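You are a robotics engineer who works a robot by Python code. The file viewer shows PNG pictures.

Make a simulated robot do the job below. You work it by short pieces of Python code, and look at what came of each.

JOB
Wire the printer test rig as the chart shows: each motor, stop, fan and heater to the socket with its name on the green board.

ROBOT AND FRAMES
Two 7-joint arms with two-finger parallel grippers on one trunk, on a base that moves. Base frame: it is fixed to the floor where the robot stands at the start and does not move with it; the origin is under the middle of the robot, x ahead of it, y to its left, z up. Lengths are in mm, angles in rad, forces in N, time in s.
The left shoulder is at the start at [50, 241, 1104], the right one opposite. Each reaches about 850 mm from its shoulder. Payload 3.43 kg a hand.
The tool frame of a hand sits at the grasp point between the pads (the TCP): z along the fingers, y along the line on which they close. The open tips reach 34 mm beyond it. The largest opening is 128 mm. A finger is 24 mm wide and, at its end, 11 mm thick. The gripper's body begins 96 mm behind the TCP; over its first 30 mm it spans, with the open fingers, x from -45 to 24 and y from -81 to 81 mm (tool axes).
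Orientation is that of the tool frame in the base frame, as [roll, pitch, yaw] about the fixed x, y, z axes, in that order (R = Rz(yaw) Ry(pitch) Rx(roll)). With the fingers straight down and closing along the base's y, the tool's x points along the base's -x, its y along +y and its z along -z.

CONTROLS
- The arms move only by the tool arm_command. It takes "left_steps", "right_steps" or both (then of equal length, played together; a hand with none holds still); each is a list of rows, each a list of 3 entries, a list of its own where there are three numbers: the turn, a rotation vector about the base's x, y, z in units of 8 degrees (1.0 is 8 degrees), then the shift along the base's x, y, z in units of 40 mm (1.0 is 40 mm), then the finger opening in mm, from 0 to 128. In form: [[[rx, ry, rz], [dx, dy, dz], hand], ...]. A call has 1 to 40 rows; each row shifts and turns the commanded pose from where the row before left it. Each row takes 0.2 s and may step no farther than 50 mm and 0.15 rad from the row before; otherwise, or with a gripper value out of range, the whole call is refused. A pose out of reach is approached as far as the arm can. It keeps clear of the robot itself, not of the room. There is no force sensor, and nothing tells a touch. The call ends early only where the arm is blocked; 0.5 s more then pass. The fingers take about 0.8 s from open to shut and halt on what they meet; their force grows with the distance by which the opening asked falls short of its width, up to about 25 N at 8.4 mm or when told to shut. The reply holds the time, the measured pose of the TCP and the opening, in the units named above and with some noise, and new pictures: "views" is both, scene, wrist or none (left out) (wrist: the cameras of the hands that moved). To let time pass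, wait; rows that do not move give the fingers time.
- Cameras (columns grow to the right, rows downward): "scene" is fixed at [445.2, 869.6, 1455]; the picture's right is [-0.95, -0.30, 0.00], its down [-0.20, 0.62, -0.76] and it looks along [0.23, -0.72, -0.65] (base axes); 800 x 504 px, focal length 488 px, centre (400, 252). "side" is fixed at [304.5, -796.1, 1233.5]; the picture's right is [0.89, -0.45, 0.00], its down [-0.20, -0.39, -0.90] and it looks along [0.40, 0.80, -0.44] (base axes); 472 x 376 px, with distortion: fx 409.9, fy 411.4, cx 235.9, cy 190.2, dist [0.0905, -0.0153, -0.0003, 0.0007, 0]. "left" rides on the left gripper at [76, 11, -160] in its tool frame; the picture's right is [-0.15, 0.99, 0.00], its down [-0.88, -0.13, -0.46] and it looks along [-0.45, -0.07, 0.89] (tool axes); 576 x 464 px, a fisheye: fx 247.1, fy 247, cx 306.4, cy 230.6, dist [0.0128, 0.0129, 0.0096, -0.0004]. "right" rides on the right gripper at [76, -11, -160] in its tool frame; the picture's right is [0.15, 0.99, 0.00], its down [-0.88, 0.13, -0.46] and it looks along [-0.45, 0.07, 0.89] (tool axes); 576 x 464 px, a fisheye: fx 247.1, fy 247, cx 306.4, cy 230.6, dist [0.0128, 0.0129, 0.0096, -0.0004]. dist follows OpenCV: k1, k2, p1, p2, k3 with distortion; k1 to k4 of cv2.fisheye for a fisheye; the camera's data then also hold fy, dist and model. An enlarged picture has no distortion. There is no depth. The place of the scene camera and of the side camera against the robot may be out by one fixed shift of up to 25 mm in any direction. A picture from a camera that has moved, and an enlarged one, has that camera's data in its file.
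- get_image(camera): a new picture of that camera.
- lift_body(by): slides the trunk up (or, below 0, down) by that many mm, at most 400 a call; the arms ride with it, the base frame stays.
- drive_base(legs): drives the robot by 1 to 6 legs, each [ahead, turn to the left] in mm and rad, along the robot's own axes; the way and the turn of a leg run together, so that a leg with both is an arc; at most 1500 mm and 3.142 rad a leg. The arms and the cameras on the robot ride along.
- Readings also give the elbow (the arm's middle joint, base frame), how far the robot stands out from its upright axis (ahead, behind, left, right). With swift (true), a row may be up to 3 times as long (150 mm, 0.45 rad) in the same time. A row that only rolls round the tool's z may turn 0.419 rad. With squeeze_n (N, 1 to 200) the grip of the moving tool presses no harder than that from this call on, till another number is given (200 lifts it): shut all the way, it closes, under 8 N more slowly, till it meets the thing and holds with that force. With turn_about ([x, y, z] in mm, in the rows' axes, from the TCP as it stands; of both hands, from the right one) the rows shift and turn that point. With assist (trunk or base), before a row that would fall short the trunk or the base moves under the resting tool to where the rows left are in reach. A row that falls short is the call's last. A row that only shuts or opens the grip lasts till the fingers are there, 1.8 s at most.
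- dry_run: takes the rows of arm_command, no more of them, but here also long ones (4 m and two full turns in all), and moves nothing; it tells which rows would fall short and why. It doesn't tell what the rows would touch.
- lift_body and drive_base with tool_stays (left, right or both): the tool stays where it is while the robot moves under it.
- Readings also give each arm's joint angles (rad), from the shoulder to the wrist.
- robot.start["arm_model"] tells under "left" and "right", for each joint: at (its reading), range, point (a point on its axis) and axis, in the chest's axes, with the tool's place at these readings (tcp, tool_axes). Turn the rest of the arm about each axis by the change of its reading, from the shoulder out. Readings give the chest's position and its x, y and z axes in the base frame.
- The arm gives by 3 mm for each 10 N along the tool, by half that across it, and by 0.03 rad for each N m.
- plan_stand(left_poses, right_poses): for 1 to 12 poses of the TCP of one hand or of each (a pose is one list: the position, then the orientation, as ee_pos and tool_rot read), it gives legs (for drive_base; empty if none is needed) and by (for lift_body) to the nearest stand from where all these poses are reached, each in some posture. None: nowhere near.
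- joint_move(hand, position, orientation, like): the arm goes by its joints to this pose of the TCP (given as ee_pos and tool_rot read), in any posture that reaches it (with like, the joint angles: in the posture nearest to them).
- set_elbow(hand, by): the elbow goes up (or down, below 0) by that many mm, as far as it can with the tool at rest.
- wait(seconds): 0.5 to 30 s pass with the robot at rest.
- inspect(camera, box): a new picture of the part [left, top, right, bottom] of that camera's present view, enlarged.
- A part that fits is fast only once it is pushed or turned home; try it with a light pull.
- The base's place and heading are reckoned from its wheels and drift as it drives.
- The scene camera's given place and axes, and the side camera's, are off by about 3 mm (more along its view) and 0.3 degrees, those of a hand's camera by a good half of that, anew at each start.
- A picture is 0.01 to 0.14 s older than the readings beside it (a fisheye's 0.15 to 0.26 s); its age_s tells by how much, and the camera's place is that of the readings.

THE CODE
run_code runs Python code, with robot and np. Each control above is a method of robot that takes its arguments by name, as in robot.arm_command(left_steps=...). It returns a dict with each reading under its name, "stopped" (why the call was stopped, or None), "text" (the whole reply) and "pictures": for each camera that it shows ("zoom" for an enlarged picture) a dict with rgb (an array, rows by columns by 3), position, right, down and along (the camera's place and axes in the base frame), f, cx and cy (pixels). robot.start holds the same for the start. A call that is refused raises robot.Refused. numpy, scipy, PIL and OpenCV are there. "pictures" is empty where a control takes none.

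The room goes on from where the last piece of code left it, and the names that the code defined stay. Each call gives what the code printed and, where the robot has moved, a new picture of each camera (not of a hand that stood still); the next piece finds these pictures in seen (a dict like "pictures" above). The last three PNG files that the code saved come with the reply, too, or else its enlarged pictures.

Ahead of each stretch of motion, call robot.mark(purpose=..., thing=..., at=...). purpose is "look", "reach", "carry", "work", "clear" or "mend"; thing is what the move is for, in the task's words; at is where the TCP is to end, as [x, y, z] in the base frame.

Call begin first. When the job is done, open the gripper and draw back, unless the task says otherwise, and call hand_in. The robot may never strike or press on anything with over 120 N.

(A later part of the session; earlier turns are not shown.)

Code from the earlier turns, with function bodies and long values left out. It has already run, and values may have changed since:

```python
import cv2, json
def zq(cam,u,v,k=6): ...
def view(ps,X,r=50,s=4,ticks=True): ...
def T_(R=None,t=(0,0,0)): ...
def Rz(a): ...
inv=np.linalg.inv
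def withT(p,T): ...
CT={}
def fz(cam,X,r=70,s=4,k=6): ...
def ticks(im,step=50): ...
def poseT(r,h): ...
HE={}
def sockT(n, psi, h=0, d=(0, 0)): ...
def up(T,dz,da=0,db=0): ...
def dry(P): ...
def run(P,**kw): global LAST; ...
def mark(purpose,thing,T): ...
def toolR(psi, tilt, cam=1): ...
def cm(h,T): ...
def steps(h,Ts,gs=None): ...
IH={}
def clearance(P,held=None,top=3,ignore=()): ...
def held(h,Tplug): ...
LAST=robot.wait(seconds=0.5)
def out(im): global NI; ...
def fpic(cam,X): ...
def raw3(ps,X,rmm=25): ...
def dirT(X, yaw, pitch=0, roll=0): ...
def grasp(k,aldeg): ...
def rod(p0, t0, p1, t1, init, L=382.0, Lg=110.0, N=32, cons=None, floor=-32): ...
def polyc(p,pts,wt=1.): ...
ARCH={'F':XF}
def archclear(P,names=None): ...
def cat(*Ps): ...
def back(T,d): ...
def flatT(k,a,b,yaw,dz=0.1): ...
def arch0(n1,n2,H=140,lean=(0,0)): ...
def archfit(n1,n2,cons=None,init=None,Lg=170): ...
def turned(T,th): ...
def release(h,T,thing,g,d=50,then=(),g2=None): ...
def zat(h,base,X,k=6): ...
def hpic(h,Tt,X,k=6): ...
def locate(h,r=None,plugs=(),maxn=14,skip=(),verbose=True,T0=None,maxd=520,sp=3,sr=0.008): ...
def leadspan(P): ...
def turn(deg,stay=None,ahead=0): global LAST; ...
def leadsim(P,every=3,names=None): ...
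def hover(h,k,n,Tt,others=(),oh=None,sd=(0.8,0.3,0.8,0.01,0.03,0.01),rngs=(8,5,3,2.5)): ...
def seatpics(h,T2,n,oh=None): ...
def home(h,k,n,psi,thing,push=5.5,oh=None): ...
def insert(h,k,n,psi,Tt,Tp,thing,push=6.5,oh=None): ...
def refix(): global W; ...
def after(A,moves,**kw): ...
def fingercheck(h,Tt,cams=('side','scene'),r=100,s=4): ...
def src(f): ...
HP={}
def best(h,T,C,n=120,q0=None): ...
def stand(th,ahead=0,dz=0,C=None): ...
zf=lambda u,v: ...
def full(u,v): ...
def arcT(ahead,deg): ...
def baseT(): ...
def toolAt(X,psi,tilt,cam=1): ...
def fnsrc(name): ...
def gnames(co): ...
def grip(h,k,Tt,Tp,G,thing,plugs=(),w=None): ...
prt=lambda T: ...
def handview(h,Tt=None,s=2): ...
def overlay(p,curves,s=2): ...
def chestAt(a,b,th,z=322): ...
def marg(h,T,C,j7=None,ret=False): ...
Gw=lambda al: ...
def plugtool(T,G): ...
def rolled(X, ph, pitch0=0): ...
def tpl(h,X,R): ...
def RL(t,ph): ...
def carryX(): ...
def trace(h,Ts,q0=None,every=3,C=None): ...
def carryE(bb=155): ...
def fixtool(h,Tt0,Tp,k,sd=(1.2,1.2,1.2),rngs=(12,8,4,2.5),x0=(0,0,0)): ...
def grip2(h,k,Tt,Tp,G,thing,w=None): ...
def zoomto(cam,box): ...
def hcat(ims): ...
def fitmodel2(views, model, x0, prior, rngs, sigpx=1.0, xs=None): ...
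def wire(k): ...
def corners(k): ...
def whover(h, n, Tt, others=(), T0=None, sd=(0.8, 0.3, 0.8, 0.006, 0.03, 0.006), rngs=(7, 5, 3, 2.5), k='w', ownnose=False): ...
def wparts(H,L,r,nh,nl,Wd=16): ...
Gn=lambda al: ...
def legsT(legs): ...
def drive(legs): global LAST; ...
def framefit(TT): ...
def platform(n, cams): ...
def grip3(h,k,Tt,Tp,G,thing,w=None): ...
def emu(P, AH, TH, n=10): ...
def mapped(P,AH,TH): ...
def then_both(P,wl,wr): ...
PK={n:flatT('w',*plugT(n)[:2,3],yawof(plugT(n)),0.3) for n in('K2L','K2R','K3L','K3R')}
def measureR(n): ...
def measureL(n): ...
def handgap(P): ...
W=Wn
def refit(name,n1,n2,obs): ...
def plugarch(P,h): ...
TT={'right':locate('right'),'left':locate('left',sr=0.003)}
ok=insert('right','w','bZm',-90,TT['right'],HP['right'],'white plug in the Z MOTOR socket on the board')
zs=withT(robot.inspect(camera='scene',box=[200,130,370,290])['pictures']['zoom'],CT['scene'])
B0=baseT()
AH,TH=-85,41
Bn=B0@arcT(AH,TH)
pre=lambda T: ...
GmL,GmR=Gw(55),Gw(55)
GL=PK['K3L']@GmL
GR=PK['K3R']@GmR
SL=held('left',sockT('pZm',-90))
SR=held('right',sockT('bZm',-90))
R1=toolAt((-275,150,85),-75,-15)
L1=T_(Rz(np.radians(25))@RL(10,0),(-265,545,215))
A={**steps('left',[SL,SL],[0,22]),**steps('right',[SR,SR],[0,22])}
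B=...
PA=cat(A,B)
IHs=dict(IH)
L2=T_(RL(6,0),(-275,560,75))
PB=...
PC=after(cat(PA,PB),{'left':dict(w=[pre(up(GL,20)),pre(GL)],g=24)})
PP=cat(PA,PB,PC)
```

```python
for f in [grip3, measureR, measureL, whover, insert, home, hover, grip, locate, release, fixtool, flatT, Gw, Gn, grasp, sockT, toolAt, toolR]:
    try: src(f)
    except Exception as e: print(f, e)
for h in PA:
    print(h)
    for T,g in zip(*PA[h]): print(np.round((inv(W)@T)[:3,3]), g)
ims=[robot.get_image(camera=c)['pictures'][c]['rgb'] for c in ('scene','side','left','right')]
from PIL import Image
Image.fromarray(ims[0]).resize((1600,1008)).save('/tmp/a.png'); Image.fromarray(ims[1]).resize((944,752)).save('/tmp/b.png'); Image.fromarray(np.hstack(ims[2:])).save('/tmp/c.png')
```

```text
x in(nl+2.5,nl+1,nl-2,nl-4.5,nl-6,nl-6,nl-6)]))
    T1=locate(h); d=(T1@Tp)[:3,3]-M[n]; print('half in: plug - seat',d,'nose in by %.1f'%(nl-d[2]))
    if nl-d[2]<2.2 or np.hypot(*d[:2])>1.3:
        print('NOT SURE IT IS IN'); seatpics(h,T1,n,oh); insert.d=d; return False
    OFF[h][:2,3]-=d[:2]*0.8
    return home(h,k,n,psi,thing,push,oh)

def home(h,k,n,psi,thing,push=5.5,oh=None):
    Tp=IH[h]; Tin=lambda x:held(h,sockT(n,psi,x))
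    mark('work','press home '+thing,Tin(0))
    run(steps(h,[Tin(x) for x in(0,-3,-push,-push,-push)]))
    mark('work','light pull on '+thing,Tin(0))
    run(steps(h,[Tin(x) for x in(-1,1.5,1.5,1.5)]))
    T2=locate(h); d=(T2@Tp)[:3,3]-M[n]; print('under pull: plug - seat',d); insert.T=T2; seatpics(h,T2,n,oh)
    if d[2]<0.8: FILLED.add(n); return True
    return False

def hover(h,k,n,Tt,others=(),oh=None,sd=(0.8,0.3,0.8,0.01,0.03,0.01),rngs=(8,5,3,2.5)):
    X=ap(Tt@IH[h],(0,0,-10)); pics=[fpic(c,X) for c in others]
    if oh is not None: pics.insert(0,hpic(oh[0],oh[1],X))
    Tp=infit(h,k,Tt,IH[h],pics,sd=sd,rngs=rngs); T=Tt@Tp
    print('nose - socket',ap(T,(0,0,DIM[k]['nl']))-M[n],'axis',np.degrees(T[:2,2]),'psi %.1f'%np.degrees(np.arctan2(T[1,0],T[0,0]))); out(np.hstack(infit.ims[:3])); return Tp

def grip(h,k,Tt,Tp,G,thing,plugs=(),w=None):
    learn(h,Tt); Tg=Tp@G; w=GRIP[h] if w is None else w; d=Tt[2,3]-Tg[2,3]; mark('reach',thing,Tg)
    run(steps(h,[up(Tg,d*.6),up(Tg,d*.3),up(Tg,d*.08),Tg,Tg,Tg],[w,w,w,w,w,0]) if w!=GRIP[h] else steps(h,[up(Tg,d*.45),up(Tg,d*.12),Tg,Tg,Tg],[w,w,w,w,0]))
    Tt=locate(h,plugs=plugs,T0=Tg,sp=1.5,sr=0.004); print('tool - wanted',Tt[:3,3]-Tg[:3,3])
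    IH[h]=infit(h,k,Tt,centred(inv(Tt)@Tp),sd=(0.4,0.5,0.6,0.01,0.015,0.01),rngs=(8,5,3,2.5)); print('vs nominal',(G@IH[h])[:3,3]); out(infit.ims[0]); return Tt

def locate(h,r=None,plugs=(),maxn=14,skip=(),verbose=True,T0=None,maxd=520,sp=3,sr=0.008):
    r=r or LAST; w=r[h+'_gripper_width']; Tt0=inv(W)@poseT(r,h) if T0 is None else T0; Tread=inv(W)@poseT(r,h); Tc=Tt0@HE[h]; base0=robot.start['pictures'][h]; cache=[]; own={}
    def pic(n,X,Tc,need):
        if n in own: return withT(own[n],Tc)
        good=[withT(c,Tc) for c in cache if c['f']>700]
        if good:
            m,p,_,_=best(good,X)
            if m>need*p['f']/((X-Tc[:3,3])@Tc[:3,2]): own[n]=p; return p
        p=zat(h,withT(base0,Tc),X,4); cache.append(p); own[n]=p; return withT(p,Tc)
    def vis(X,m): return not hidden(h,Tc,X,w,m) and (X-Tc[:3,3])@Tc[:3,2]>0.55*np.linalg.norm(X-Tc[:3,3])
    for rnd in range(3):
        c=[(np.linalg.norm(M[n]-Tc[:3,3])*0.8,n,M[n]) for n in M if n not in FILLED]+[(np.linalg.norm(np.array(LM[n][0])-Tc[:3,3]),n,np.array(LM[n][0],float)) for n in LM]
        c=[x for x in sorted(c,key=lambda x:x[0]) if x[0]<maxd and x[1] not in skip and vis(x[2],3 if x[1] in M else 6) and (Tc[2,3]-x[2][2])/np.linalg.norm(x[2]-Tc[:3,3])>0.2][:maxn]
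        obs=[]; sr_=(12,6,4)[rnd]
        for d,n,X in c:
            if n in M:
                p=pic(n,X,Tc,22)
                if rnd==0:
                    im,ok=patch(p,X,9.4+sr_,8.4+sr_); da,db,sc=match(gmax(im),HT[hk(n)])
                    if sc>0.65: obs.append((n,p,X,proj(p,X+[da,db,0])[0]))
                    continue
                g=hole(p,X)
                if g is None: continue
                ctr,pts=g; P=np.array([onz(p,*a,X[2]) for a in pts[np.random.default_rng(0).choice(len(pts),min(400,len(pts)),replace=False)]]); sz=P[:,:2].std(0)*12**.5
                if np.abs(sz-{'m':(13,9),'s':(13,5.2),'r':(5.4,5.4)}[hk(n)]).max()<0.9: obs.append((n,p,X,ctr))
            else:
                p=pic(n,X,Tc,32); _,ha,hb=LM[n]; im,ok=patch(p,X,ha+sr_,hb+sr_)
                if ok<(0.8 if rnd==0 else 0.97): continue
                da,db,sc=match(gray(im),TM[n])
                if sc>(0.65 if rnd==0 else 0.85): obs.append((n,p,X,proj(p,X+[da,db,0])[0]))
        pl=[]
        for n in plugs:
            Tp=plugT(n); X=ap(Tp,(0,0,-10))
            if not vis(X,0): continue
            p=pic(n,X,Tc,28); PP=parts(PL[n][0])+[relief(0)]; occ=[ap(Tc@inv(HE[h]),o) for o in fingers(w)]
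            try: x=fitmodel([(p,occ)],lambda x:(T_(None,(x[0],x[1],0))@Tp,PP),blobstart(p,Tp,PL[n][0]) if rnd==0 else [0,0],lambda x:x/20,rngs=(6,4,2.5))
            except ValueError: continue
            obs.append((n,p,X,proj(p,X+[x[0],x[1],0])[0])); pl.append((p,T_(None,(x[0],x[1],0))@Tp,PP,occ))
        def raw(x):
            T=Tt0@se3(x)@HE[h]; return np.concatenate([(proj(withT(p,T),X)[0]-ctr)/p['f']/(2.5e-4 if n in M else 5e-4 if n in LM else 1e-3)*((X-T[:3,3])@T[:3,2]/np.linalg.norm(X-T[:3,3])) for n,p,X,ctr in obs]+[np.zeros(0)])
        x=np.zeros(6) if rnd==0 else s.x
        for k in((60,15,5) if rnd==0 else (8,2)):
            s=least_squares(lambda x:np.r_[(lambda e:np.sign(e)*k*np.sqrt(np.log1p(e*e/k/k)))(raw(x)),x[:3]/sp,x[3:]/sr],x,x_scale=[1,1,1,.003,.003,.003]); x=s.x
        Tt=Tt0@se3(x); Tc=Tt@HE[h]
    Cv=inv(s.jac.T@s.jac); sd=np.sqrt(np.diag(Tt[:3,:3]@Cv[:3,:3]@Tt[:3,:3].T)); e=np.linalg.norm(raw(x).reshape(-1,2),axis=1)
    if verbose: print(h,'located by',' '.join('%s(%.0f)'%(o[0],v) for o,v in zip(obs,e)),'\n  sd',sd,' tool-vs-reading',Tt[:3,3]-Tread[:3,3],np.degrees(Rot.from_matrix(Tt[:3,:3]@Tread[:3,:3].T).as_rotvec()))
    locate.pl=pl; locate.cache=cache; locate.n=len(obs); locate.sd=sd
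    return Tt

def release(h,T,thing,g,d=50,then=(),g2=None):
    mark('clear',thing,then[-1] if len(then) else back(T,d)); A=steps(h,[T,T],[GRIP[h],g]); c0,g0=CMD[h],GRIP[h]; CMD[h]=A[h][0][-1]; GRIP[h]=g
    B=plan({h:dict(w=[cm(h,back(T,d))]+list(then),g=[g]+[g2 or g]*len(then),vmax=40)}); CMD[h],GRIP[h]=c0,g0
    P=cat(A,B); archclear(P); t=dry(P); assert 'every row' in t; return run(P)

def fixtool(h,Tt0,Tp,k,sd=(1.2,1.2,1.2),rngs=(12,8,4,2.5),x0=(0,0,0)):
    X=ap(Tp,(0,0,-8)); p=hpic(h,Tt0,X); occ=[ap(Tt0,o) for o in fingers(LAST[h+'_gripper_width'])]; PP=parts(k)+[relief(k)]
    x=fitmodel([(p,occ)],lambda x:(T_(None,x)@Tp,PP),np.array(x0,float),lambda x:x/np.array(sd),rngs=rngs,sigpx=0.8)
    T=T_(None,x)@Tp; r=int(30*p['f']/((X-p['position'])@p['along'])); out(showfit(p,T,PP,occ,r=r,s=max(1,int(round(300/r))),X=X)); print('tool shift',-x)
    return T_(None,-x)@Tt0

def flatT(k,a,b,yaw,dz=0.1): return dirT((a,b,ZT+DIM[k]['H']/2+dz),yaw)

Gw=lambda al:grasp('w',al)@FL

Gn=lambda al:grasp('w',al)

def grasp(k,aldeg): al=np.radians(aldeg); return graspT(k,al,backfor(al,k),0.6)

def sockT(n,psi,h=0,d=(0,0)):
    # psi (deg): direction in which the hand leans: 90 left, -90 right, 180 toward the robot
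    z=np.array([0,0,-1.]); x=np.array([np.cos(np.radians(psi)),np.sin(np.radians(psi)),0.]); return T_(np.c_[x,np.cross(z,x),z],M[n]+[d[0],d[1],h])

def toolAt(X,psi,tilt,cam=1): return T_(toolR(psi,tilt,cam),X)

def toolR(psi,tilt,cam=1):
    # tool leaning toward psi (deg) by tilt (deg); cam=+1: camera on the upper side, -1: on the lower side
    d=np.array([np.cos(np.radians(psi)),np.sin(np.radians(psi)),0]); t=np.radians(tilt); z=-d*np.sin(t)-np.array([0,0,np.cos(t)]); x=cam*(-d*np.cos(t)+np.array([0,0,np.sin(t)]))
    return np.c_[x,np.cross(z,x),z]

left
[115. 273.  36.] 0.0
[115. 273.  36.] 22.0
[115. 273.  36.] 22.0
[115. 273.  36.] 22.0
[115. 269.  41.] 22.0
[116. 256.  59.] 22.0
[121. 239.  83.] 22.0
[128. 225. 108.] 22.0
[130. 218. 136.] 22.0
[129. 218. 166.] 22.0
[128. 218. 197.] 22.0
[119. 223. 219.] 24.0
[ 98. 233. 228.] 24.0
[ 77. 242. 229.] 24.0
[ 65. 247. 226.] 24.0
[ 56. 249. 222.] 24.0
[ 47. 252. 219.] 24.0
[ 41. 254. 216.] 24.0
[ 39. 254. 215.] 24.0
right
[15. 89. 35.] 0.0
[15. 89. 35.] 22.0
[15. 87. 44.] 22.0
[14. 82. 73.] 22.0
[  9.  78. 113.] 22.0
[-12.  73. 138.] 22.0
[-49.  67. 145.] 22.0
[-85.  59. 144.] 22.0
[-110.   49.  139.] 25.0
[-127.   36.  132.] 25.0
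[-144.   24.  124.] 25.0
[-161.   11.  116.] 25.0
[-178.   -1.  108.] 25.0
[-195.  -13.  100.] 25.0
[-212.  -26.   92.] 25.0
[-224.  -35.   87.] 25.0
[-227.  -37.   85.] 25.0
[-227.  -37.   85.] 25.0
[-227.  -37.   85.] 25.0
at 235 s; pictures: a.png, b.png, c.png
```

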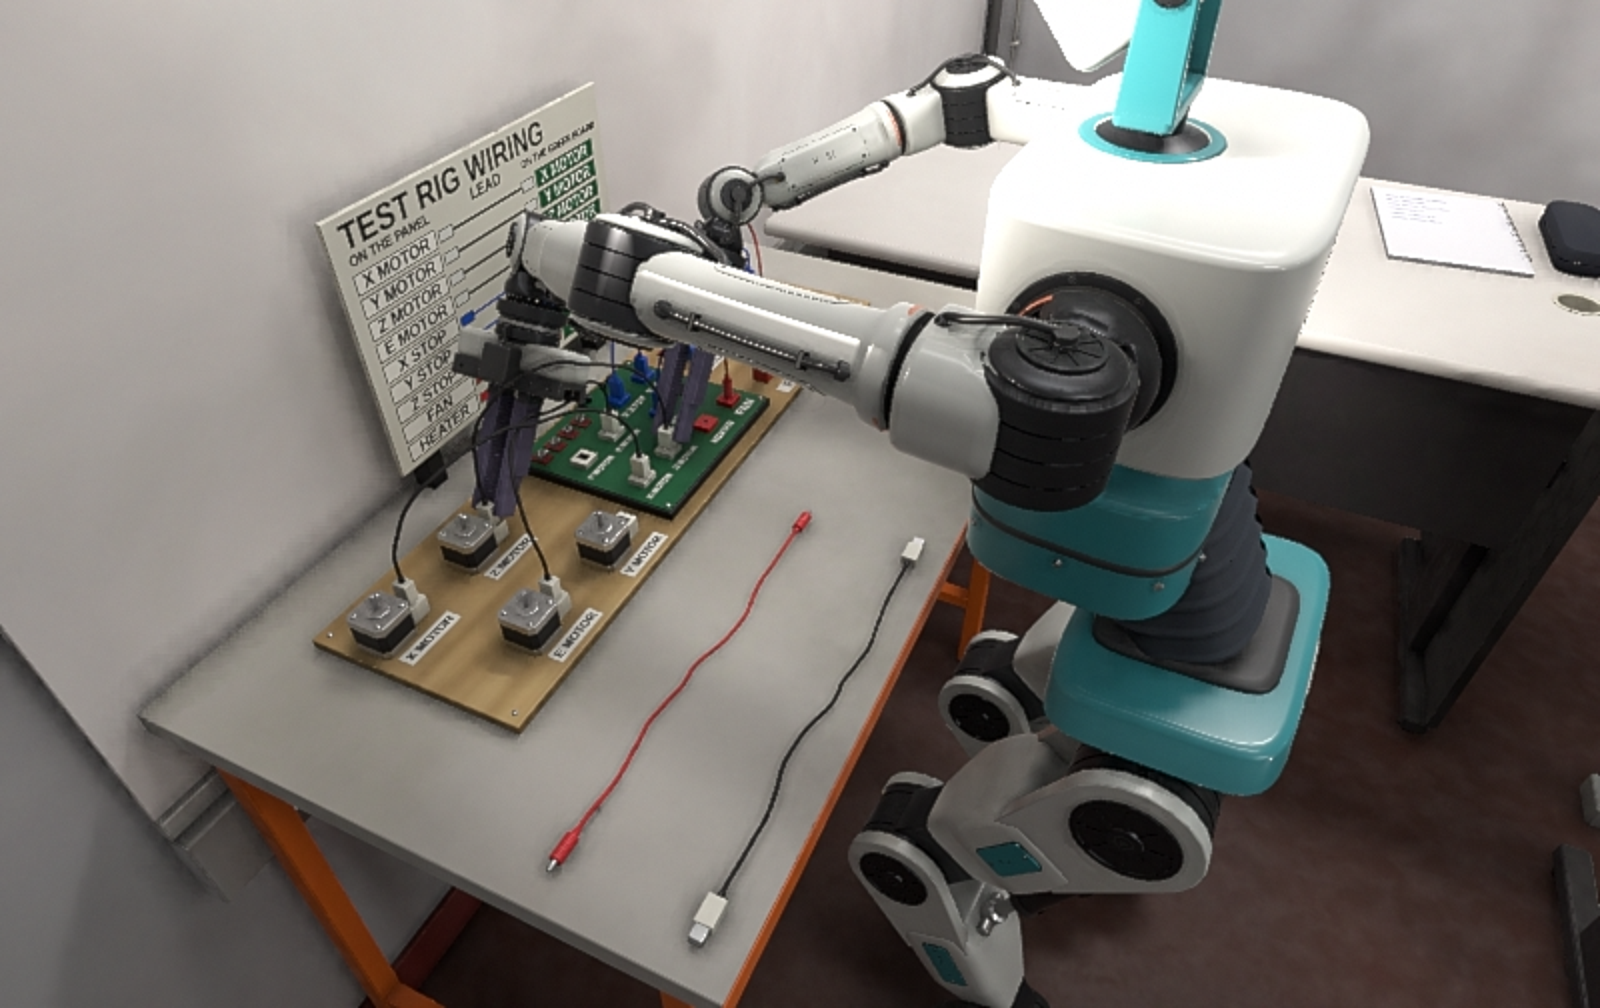

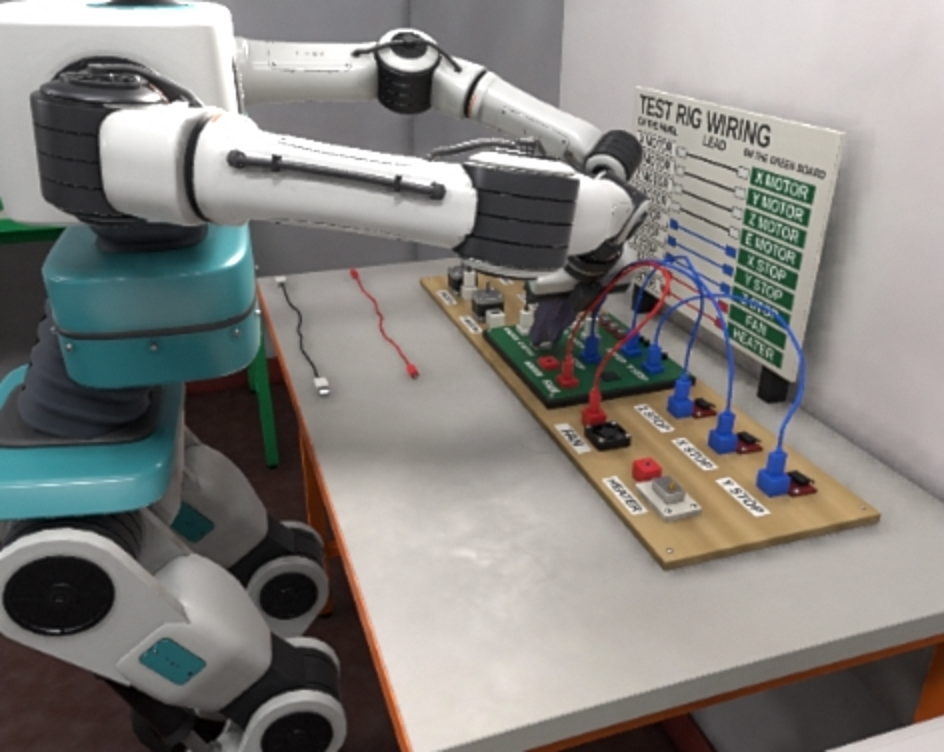

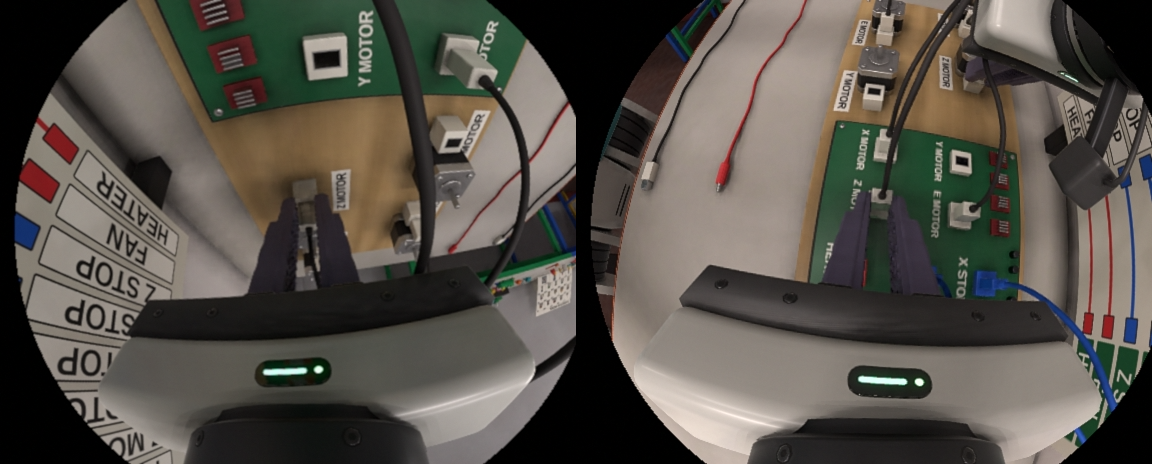

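```python
def part(P,i,j=None): return {h:(T[i:j],g[i:j]) for h,(T,g) in P.items()}
dry(PA)
mark('clear','Z MOTOR lead',inv(W)@PA['left'][0][-1])
r=run(part(PA,0,11))
```

```text
rows 19 | every row is in reach
left t 238.2 rig [127.9 220.3 197.8] err [0.3 2.  1.2] 0.21deg w 22.0 q [ 1.74 -0.28 -2.12  0.2  -1.51  1.91 -1.15] elbow [-138.  221.  366.] chest z 1108.1
right t 238.2 rig [-142.4   23.8  123.6] err [ 1.6 -0.3 -0.1] 0.24deg w 24.9 q [ 1.9   0.67 -1.85  2.14 -1.31  1.07 -0.1 ] elbow [-237. -332.  402.] chest z 1108.1
at 238 s; pictures: scene, right, left, side
```

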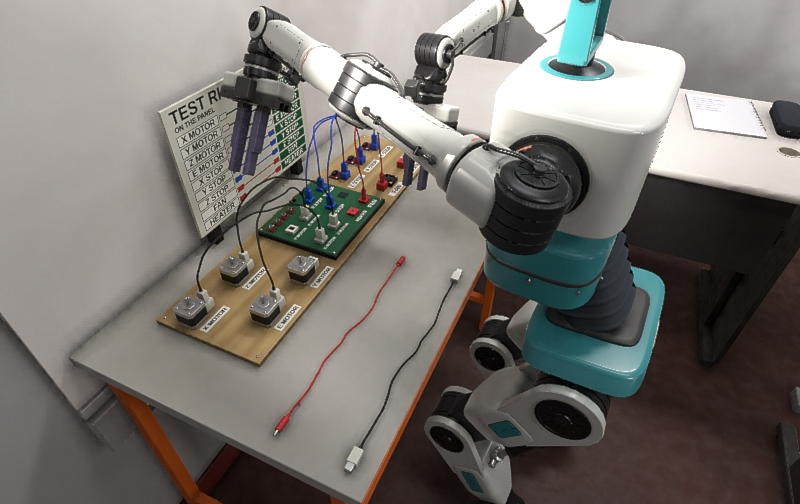

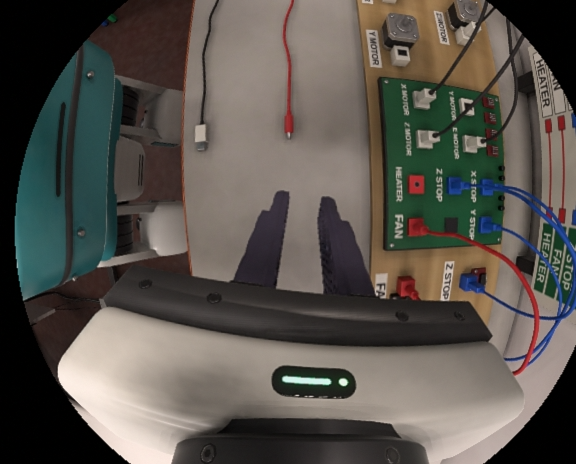

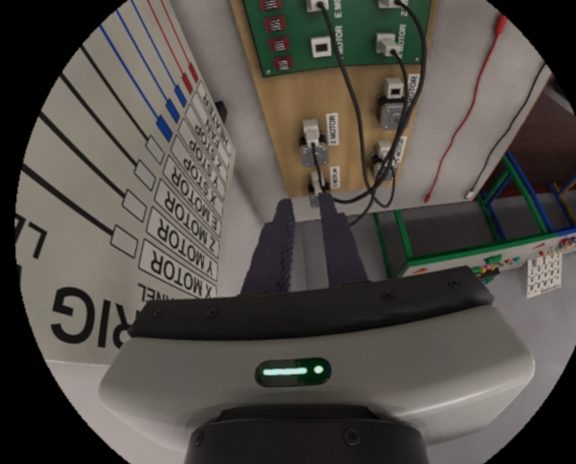

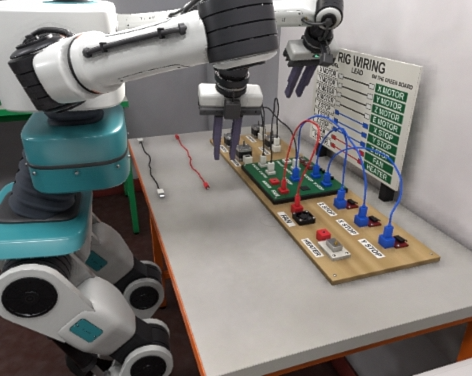

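```python
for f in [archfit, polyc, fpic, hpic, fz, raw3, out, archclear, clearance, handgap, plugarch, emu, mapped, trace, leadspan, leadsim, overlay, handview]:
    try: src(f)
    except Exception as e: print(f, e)
for k,v in ARCH.items(): print(k, np.array(v).shape)
```

```text
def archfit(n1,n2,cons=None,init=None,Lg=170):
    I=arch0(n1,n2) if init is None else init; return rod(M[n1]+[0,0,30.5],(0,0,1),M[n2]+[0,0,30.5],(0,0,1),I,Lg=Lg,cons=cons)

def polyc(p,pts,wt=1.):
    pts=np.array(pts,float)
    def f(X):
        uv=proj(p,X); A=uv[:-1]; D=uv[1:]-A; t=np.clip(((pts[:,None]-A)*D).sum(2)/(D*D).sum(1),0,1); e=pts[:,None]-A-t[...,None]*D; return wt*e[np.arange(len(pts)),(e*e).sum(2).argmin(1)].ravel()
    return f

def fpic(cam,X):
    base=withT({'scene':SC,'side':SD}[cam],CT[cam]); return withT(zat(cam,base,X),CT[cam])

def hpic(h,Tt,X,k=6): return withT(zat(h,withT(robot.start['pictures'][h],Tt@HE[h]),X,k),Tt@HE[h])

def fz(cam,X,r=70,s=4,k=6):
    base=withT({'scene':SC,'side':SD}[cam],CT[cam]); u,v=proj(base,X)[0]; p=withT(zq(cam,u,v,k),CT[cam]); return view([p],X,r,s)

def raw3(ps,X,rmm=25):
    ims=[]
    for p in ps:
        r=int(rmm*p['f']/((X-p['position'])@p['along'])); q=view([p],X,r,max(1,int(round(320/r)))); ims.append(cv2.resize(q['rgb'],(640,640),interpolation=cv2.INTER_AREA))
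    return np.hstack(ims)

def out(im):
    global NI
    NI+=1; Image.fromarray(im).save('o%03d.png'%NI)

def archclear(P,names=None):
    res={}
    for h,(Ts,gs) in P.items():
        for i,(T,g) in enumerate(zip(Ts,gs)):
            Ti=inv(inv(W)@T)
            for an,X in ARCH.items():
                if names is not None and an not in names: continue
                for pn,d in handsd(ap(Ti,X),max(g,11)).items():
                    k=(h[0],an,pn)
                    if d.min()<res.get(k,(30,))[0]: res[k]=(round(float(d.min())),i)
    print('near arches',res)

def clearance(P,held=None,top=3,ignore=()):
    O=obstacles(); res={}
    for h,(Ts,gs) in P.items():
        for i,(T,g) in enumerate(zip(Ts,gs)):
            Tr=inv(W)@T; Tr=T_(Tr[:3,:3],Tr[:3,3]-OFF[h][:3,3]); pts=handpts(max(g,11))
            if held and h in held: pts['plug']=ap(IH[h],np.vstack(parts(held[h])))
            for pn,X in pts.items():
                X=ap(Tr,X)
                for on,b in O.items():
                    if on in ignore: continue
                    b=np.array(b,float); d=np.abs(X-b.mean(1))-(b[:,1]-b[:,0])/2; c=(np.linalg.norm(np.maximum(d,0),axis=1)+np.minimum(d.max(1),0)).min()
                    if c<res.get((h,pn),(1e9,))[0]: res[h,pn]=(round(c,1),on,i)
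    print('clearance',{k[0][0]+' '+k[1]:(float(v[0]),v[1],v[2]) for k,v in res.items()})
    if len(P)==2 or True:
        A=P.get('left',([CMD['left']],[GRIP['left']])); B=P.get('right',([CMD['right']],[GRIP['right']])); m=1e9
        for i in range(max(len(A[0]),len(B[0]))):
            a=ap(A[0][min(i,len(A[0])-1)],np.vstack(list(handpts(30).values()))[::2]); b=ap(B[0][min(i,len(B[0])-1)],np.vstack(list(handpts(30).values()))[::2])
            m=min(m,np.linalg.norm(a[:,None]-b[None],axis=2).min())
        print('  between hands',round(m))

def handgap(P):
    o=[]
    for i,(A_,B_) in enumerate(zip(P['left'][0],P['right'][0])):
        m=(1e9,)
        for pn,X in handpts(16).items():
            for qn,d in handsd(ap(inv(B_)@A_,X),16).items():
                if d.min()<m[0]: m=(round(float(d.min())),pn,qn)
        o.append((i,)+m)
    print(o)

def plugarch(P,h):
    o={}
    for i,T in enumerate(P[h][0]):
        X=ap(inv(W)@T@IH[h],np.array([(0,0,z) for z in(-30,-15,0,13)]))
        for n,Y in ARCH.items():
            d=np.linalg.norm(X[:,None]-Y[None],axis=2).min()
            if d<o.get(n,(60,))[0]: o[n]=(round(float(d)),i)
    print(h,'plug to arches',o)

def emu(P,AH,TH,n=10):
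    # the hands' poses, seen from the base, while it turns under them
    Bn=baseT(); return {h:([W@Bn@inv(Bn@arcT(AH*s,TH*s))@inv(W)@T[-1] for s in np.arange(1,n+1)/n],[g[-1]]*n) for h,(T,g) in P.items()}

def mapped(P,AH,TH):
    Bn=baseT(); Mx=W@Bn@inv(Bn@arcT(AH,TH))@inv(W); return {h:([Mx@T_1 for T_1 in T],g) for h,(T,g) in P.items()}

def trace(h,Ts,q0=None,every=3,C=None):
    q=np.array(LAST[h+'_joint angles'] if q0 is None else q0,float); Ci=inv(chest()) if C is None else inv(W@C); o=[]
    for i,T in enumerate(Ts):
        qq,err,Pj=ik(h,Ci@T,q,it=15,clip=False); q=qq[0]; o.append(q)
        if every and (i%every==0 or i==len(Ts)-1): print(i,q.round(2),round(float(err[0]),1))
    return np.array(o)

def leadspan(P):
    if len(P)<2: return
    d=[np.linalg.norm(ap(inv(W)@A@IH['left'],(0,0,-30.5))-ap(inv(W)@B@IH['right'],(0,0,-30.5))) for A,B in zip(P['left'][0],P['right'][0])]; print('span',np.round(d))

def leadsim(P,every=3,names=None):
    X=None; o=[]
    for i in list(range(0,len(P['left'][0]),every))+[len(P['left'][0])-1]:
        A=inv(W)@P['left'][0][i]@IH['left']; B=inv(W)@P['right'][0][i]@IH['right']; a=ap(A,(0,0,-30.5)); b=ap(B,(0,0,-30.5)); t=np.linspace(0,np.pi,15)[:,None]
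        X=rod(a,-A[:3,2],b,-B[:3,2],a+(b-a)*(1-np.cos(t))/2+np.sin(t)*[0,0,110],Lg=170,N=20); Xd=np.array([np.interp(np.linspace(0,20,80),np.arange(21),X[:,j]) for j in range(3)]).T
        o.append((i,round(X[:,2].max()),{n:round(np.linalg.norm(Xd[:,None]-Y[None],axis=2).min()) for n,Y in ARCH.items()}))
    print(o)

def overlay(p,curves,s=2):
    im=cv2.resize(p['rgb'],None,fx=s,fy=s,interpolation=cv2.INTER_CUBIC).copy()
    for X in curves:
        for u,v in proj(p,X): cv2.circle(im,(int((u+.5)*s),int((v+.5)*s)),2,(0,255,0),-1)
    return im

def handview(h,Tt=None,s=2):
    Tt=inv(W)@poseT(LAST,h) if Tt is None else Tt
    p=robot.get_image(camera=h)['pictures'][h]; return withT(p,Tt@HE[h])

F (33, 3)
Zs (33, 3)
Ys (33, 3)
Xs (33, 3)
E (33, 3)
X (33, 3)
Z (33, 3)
at 238 s; pictures: none, as the robot has not moved
```

```python
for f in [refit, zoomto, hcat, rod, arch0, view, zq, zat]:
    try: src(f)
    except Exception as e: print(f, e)
ps=withT(zq('scene',265,250,3),CT['scene']); print(ps['rgb'].shape)
pl=withT(zq('left',350,120,2),inv(W)@poseT(LAST,'left')@HE['left']); print(pl['rgb'].shape)
out(overlay(ps,[ARCH[k] for k in 'EXZ'],2)); out(overlay(pl,[ARCH[k] for k in 'EXZ'],2))
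```

```text
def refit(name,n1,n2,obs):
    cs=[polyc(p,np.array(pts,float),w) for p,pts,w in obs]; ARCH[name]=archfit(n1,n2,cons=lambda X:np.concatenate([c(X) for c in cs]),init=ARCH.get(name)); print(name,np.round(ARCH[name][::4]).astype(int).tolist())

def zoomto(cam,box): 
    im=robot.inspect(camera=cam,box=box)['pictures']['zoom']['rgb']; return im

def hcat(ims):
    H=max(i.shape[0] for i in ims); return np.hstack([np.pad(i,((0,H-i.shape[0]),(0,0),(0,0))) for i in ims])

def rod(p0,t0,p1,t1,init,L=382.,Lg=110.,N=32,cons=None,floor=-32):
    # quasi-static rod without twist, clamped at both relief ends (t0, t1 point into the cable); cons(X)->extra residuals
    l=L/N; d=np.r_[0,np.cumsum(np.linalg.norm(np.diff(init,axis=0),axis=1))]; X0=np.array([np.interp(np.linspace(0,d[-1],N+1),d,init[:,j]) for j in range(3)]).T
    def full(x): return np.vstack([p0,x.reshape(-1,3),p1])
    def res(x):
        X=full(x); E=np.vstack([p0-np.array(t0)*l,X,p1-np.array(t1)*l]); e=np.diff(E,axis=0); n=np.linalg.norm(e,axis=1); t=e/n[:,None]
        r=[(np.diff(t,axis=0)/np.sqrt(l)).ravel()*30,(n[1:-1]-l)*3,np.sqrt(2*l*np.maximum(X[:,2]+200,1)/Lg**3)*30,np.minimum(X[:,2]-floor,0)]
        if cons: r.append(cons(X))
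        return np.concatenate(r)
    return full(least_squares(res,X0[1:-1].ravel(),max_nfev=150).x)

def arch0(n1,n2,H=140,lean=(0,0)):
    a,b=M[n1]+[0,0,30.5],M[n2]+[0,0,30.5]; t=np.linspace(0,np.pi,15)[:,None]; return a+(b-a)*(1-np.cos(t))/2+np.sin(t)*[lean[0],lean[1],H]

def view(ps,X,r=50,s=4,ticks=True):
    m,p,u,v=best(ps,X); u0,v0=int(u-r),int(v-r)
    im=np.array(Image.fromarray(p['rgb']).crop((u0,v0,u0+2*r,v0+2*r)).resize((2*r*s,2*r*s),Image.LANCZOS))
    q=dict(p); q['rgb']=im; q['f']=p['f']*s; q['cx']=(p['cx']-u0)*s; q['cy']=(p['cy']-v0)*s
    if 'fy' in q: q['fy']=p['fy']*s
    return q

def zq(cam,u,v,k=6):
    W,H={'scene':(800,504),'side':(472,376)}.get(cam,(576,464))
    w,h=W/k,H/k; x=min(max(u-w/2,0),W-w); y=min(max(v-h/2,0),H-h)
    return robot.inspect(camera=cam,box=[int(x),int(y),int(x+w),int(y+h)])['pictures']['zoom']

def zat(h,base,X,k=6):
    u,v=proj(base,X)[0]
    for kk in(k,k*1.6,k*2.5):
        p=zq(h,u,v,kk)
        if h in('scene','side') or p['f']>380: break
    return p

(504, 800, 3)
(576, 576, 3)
at 238 s; pictures: o114.png, o115.png
```

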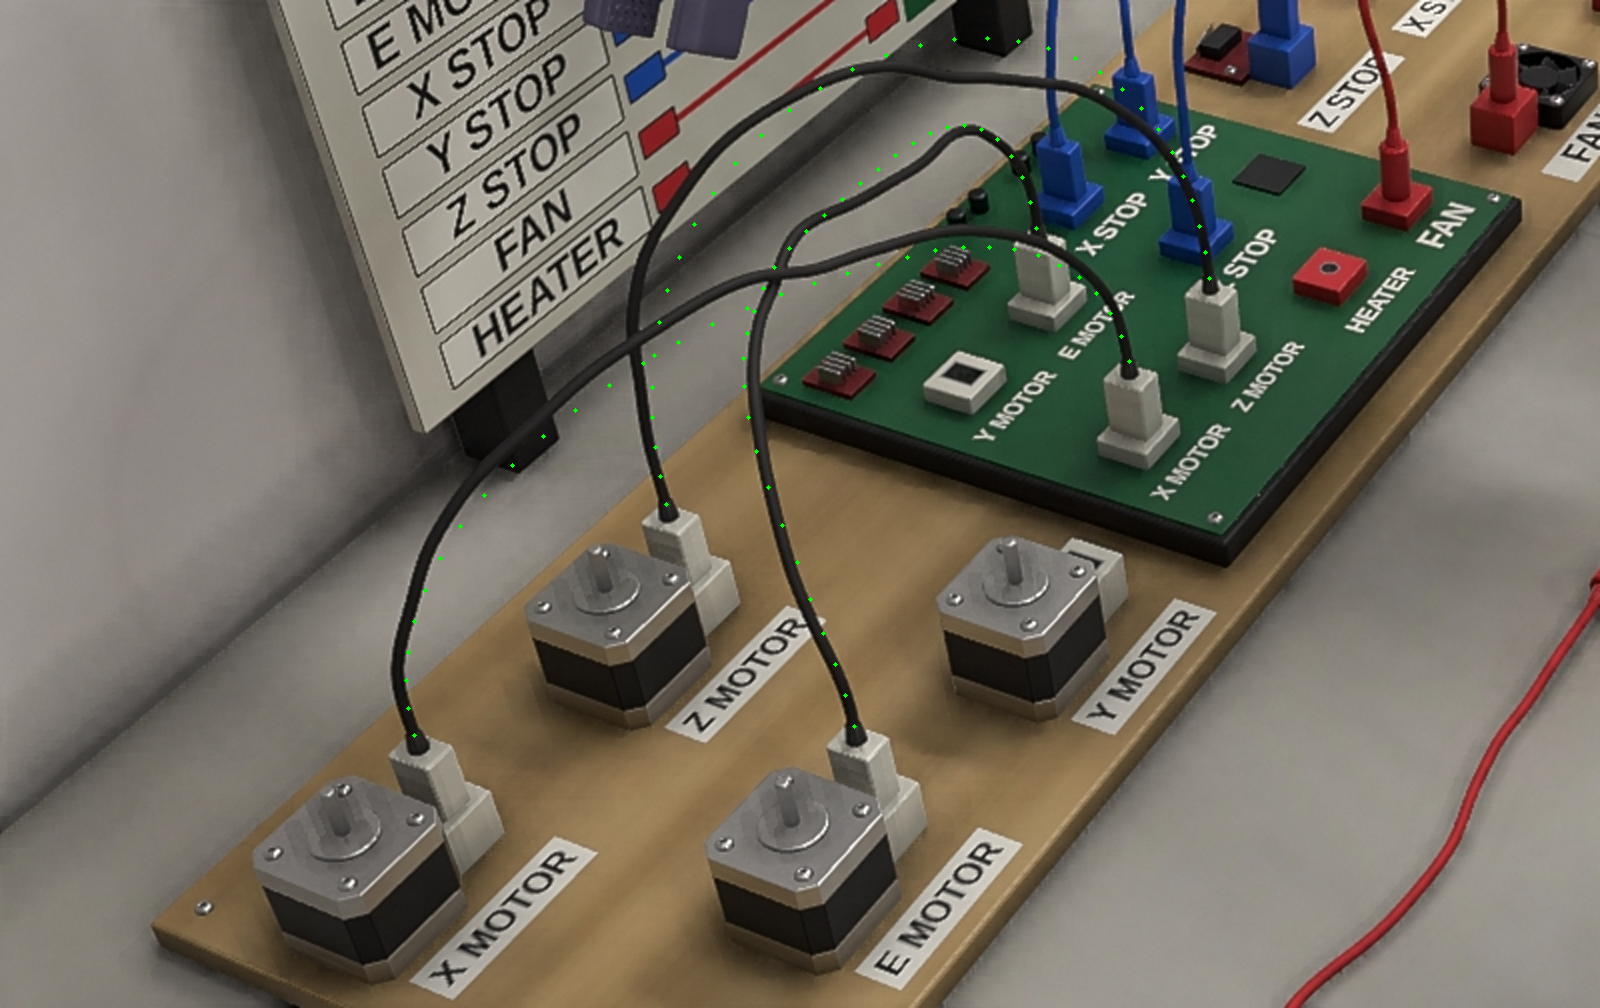

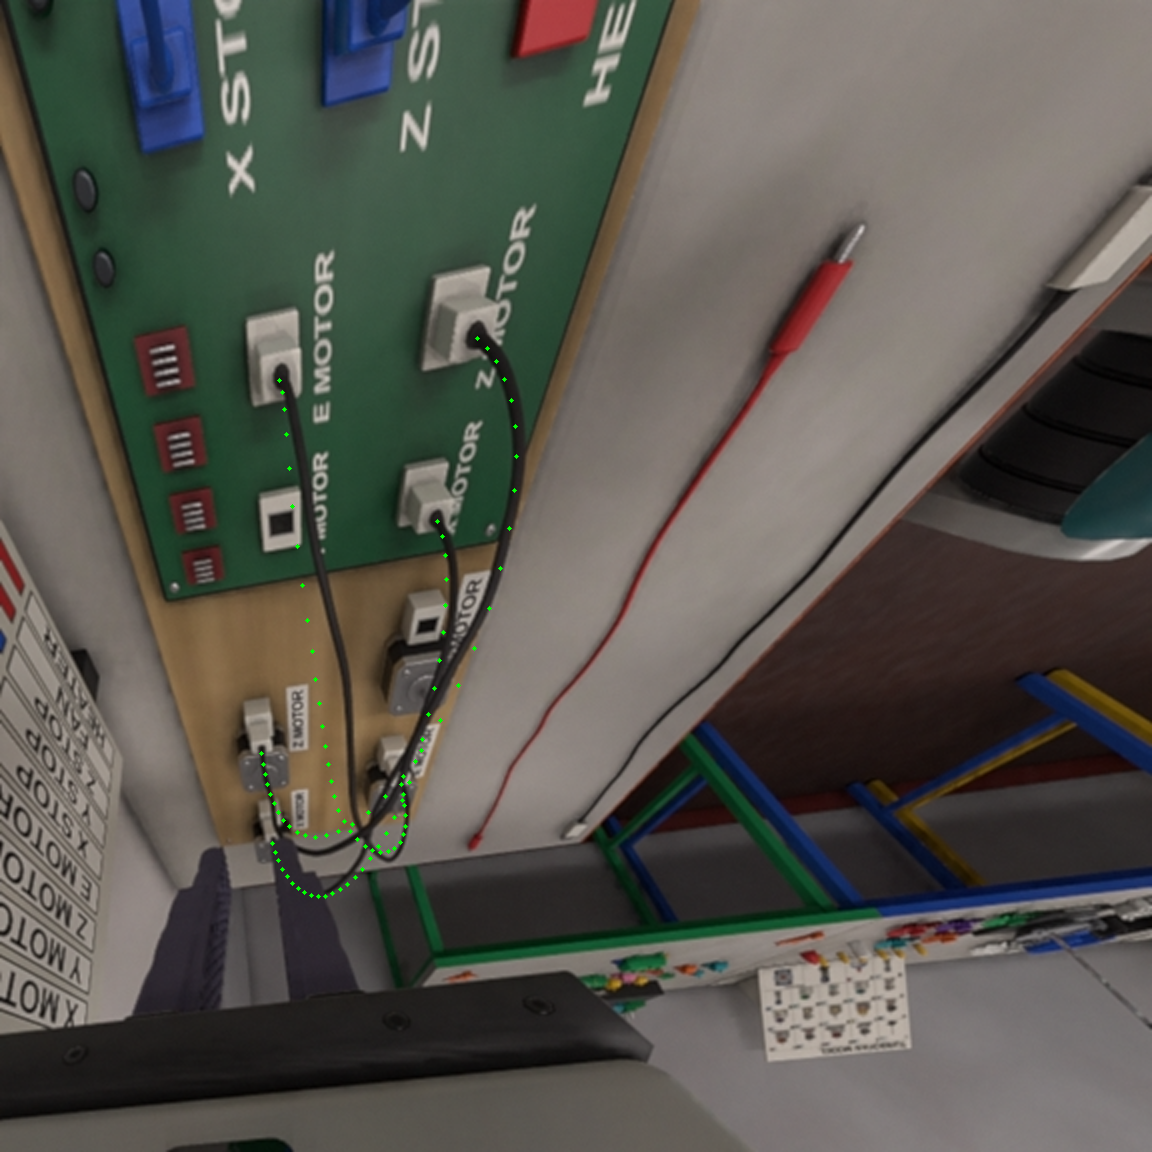

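```python
h2=lambda L:np.array(L,float)/2
refit('Z','bZm','pZm',[(ps,h2([(1205,245),(1180,170),(1140,115),(1080,87),(980,77),(890,66),(810,83),(740,130),(680,195),(640,270),(635,350),(645,440)]),.5),(pl,h2([(510,380),(520,450),(512,530),(490,600),(455,670),(420,740),(385,800),(350,840),(315,853),(280,835),(268,790)]),.5)])
refit('E','bEm','pEm',[(ps,h2([(1035,210),(1015,160),(970,128),(930,155),(870,190),(810,220),(775,280),(755,360),(760,460),(785,560),(820,650)]),.5),(pl,h2([(298,430),(310,520),(330,610),(347,690),(351,770),(358,820),(385,858),(403,835),(404,790)]),.5)])
refit('X','bXm','pXm',[(ps,h2([(1120,320),(1080,260),(1020,235),(950,232),(870,253),(800,272),(720,290),(640,340),(550,410),(470,480),(420,570),(398,660)]),.5),(pl,h2([(452,570),(452,620),(440,690),(415,755),(385,815),(355,868),(325,895)]),.5)])
out(overlay(ps,[ARCH[k] for k in 'EXZ'],2))
```

```text
Z [[15, 115, 30], [15, 122, 78], [24, 144, 119], [44, 179, 145], [66, 217, 163], [91, 257, 155], [110, 285, 122], [115, 298, 77], [115, 300, 28]]
E [[90, 115, 30], [87, 129, 75], [79, 166, 104], [71, 211, 117], [66, 257, 130], [50, 301, 130], [28, 339, 112], [6, 358, 75], [-5, 360, 28]]
X [[15, 170, 30], [17, 182, 77], [28, 214, 110], [42, 256, 126], [59, 300, 136], [75, 345, 131], [96, 382, 111], [111, 409, 75], [115, 420, 28]]
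at 238 s; pictures: o116.png
```

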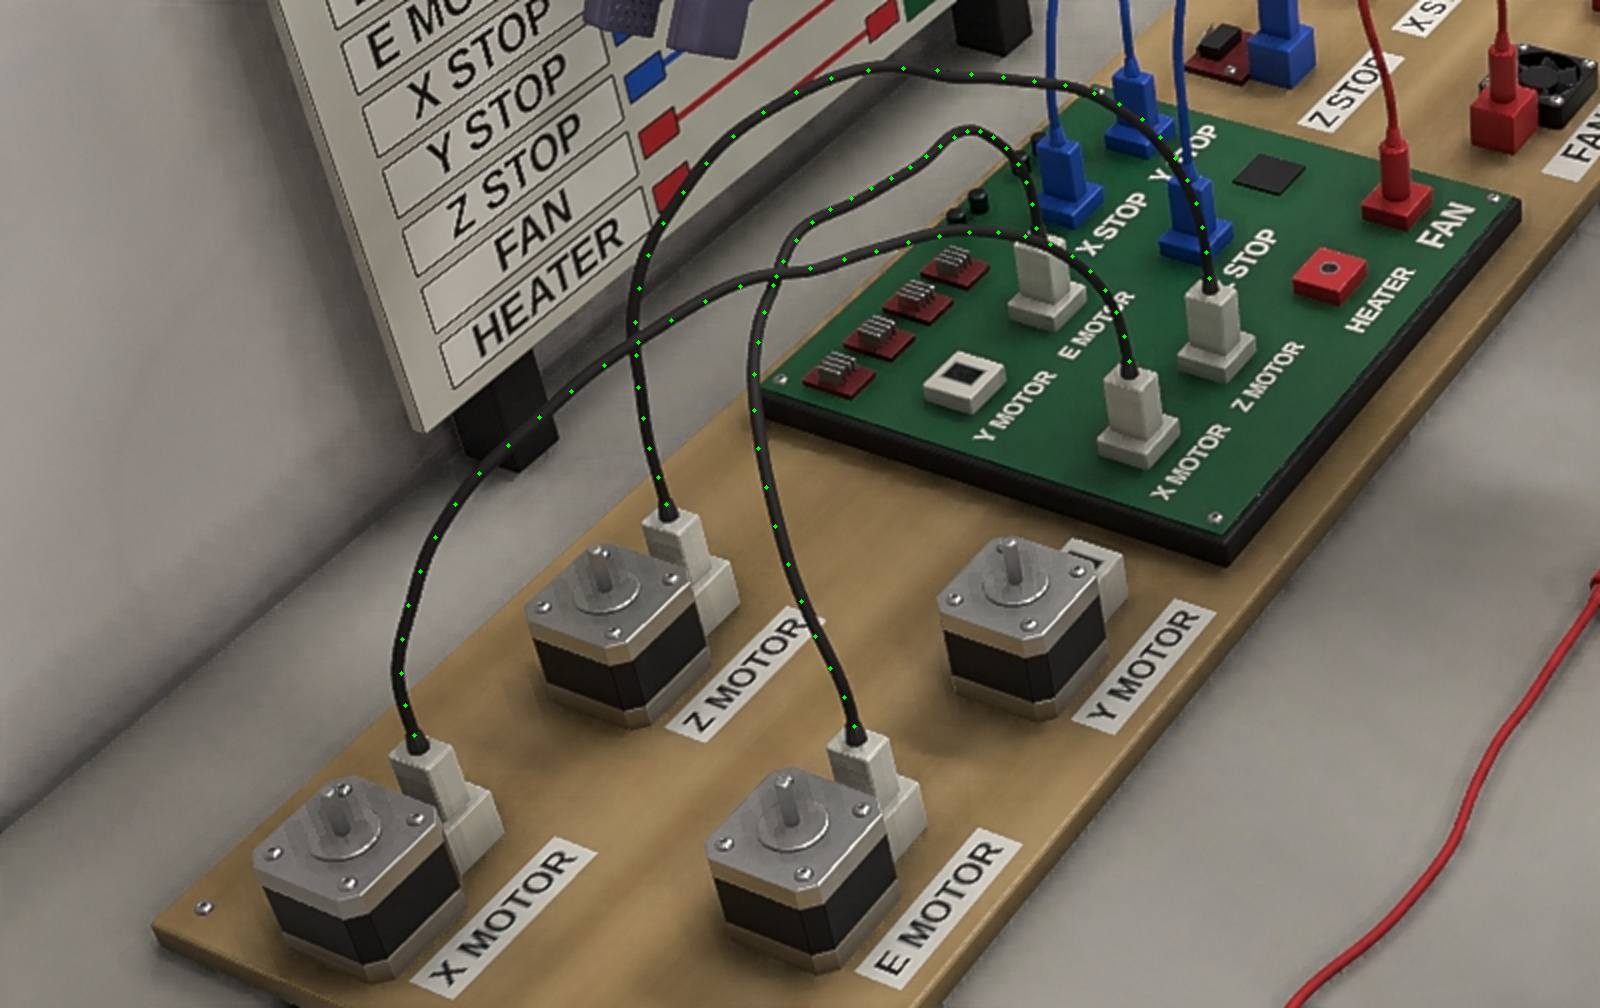

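```python
P=part(PA,11); archclear(P); dry(P)
Bn=baseT(); Mx=Bn@arcT(AH,TH)@inv(Bn)
for h in P:
    T=Mx@inv(W)@P[h][0][-1]; print(h,T.round(2))
print(L2.round(2), GL.round(2), GR.round(2))
# sweep during the turn
S={h:([W@Bn@arcT(AH*s,TH*s)@inv(Bn)@inv(W)@P[h][0][-1] for s in np.arange(1,11)/10],[24]*10) for h in P}
archclear(S); clearance(S)
for h in S: print(h,[np.round((inv(W)@T)[:3,3]).tolist() for T in S[h][0][::3]])
```

```text
near arches {('l', 'Z', 'fing'): (20, 5)}
rows 8 | every row is in reach
left [[   0.42   -0.91   -0.07 -265.06]
 [  -0.89   -0.42    0.16  544.97]
 [  -0.17   -0.     -0.98  215.  ]
 [   0.      0.      0.      1.  ]]
right [[  -0.25    0.97    0.07 -275.06]
 [   0.93    0.26   -0.25  149.97]
 [  -0.26    0.     -0.97   85.  ]
 [   0.      0.      0.      1.  ]]
[[  -0.     -1.      0.   -275.  ]
 [  -0.99    0.      0.1   560.  ]
 [  -0.1     0.     -0.99   75.  ]
 [   0.      0.      0.      1.  ]] [[  -0.     -1.      0.   -281.11]
 [  -0.57    0.01    0.82  531.41]
 [  -0.82   -0.     -0.57   -3.77]
 [   0.      0.      0.      1.  ]] [[   0.      1.     -0.01 -284.17]
 [   0.57   -0.01   -0.82  160.27]
 [  -0.82   -0.     -0.57   -3.77]
 [   0.      0.      0.      1.  ]]
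near arches {}
clearance {'l body': (131.2, 'chart', 0), 'l cam': (188.2, 'chart', 0), 'l wrist': (165.2, 'chart', 0), 'l fing': (143.5, 'shaft pYm', 0), 'r body': (190.8, 'plug bF', 0), 'r cam': (225.2, 'plug bZm', 0), 'r wrist': (263.7, 'plug bF', 0), 'r fing': (83.0, 'table', 9)}
  between hands 166
left [[19.0, 292.0, 215.0], [-57.0, 396.0, 215.0], [-153.0, 482.0, 215.0], [-265.0, 545.0, 215.0]]
right [[-226.0, -18.0, 85.0], [-230.0, 41.0, 85.0], [-247.0, 98.0, 85.0], [-275.0, 150.0, 85.0]]
at 238 s; pictures: scene, side
```

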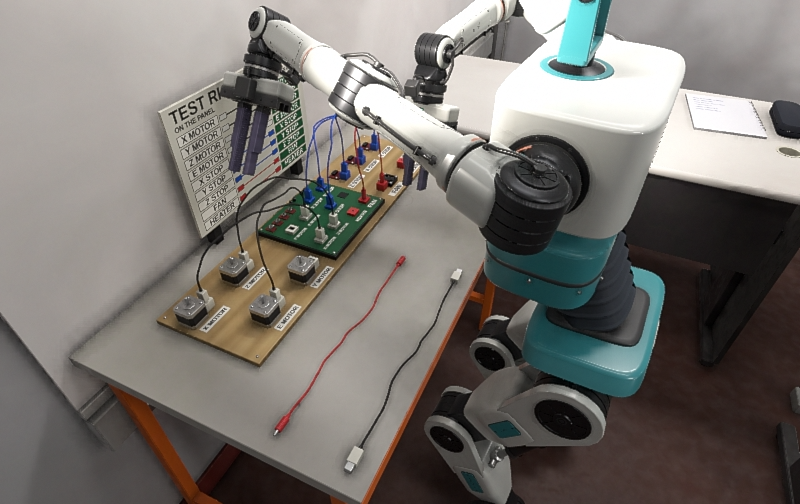

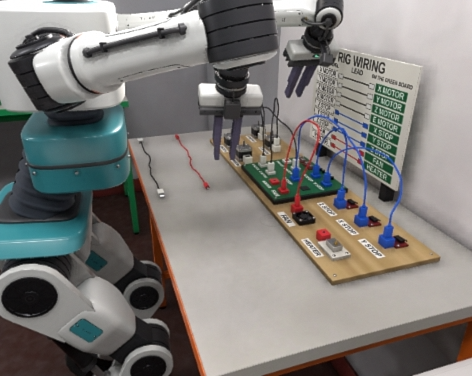

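```python
mark('reach','Y MOTOR lead',up(GR,90))
r=run(P)
r=drive([(AH,TH)])
```

```text
left t 240.1 rig [ 37.2 253.3 212.6] err [-2.1 -0.7 -2.4] 0.27deg w 24.1 q [ 2.06  0.49 -1.92  1.47 -1.27  1.63 -0.87] elbow [-157.  455.  453.] chest z 1108.5
right t 240.1 rig [-228.9  -38.2   84.9] err [-1.5 -0.6 -0.1] 0.27deg w 24.9 q [ 2.01  0.38 -2.03  2.25 -1.27  1.34  0.49] elbow [-199. -251.  442.] chest z 1108.5
left t 242.7 rig [-266.2  542.7  213.5] err [0. 0. 0.] 0.00deg w 24.1 q [ 2.06  0.49 -1.92  1.47 -1.27  1.64 -0.87] elbow [-543.  568.  451.] chest z 1109.4
right t 242.7 rig [-276.5  148.2   84.8] err [0. 0. 0.] 0.00deg w 24.9 q [ 2.01  0.38 -2.02  2.25 -1.27  1.34  0.49] elbow [-113.    2.  445.] chest z 1109.4
None base [-574.4    90.75] 35.91293774207385
at 243 s; pictures: scene, right, left, side
```

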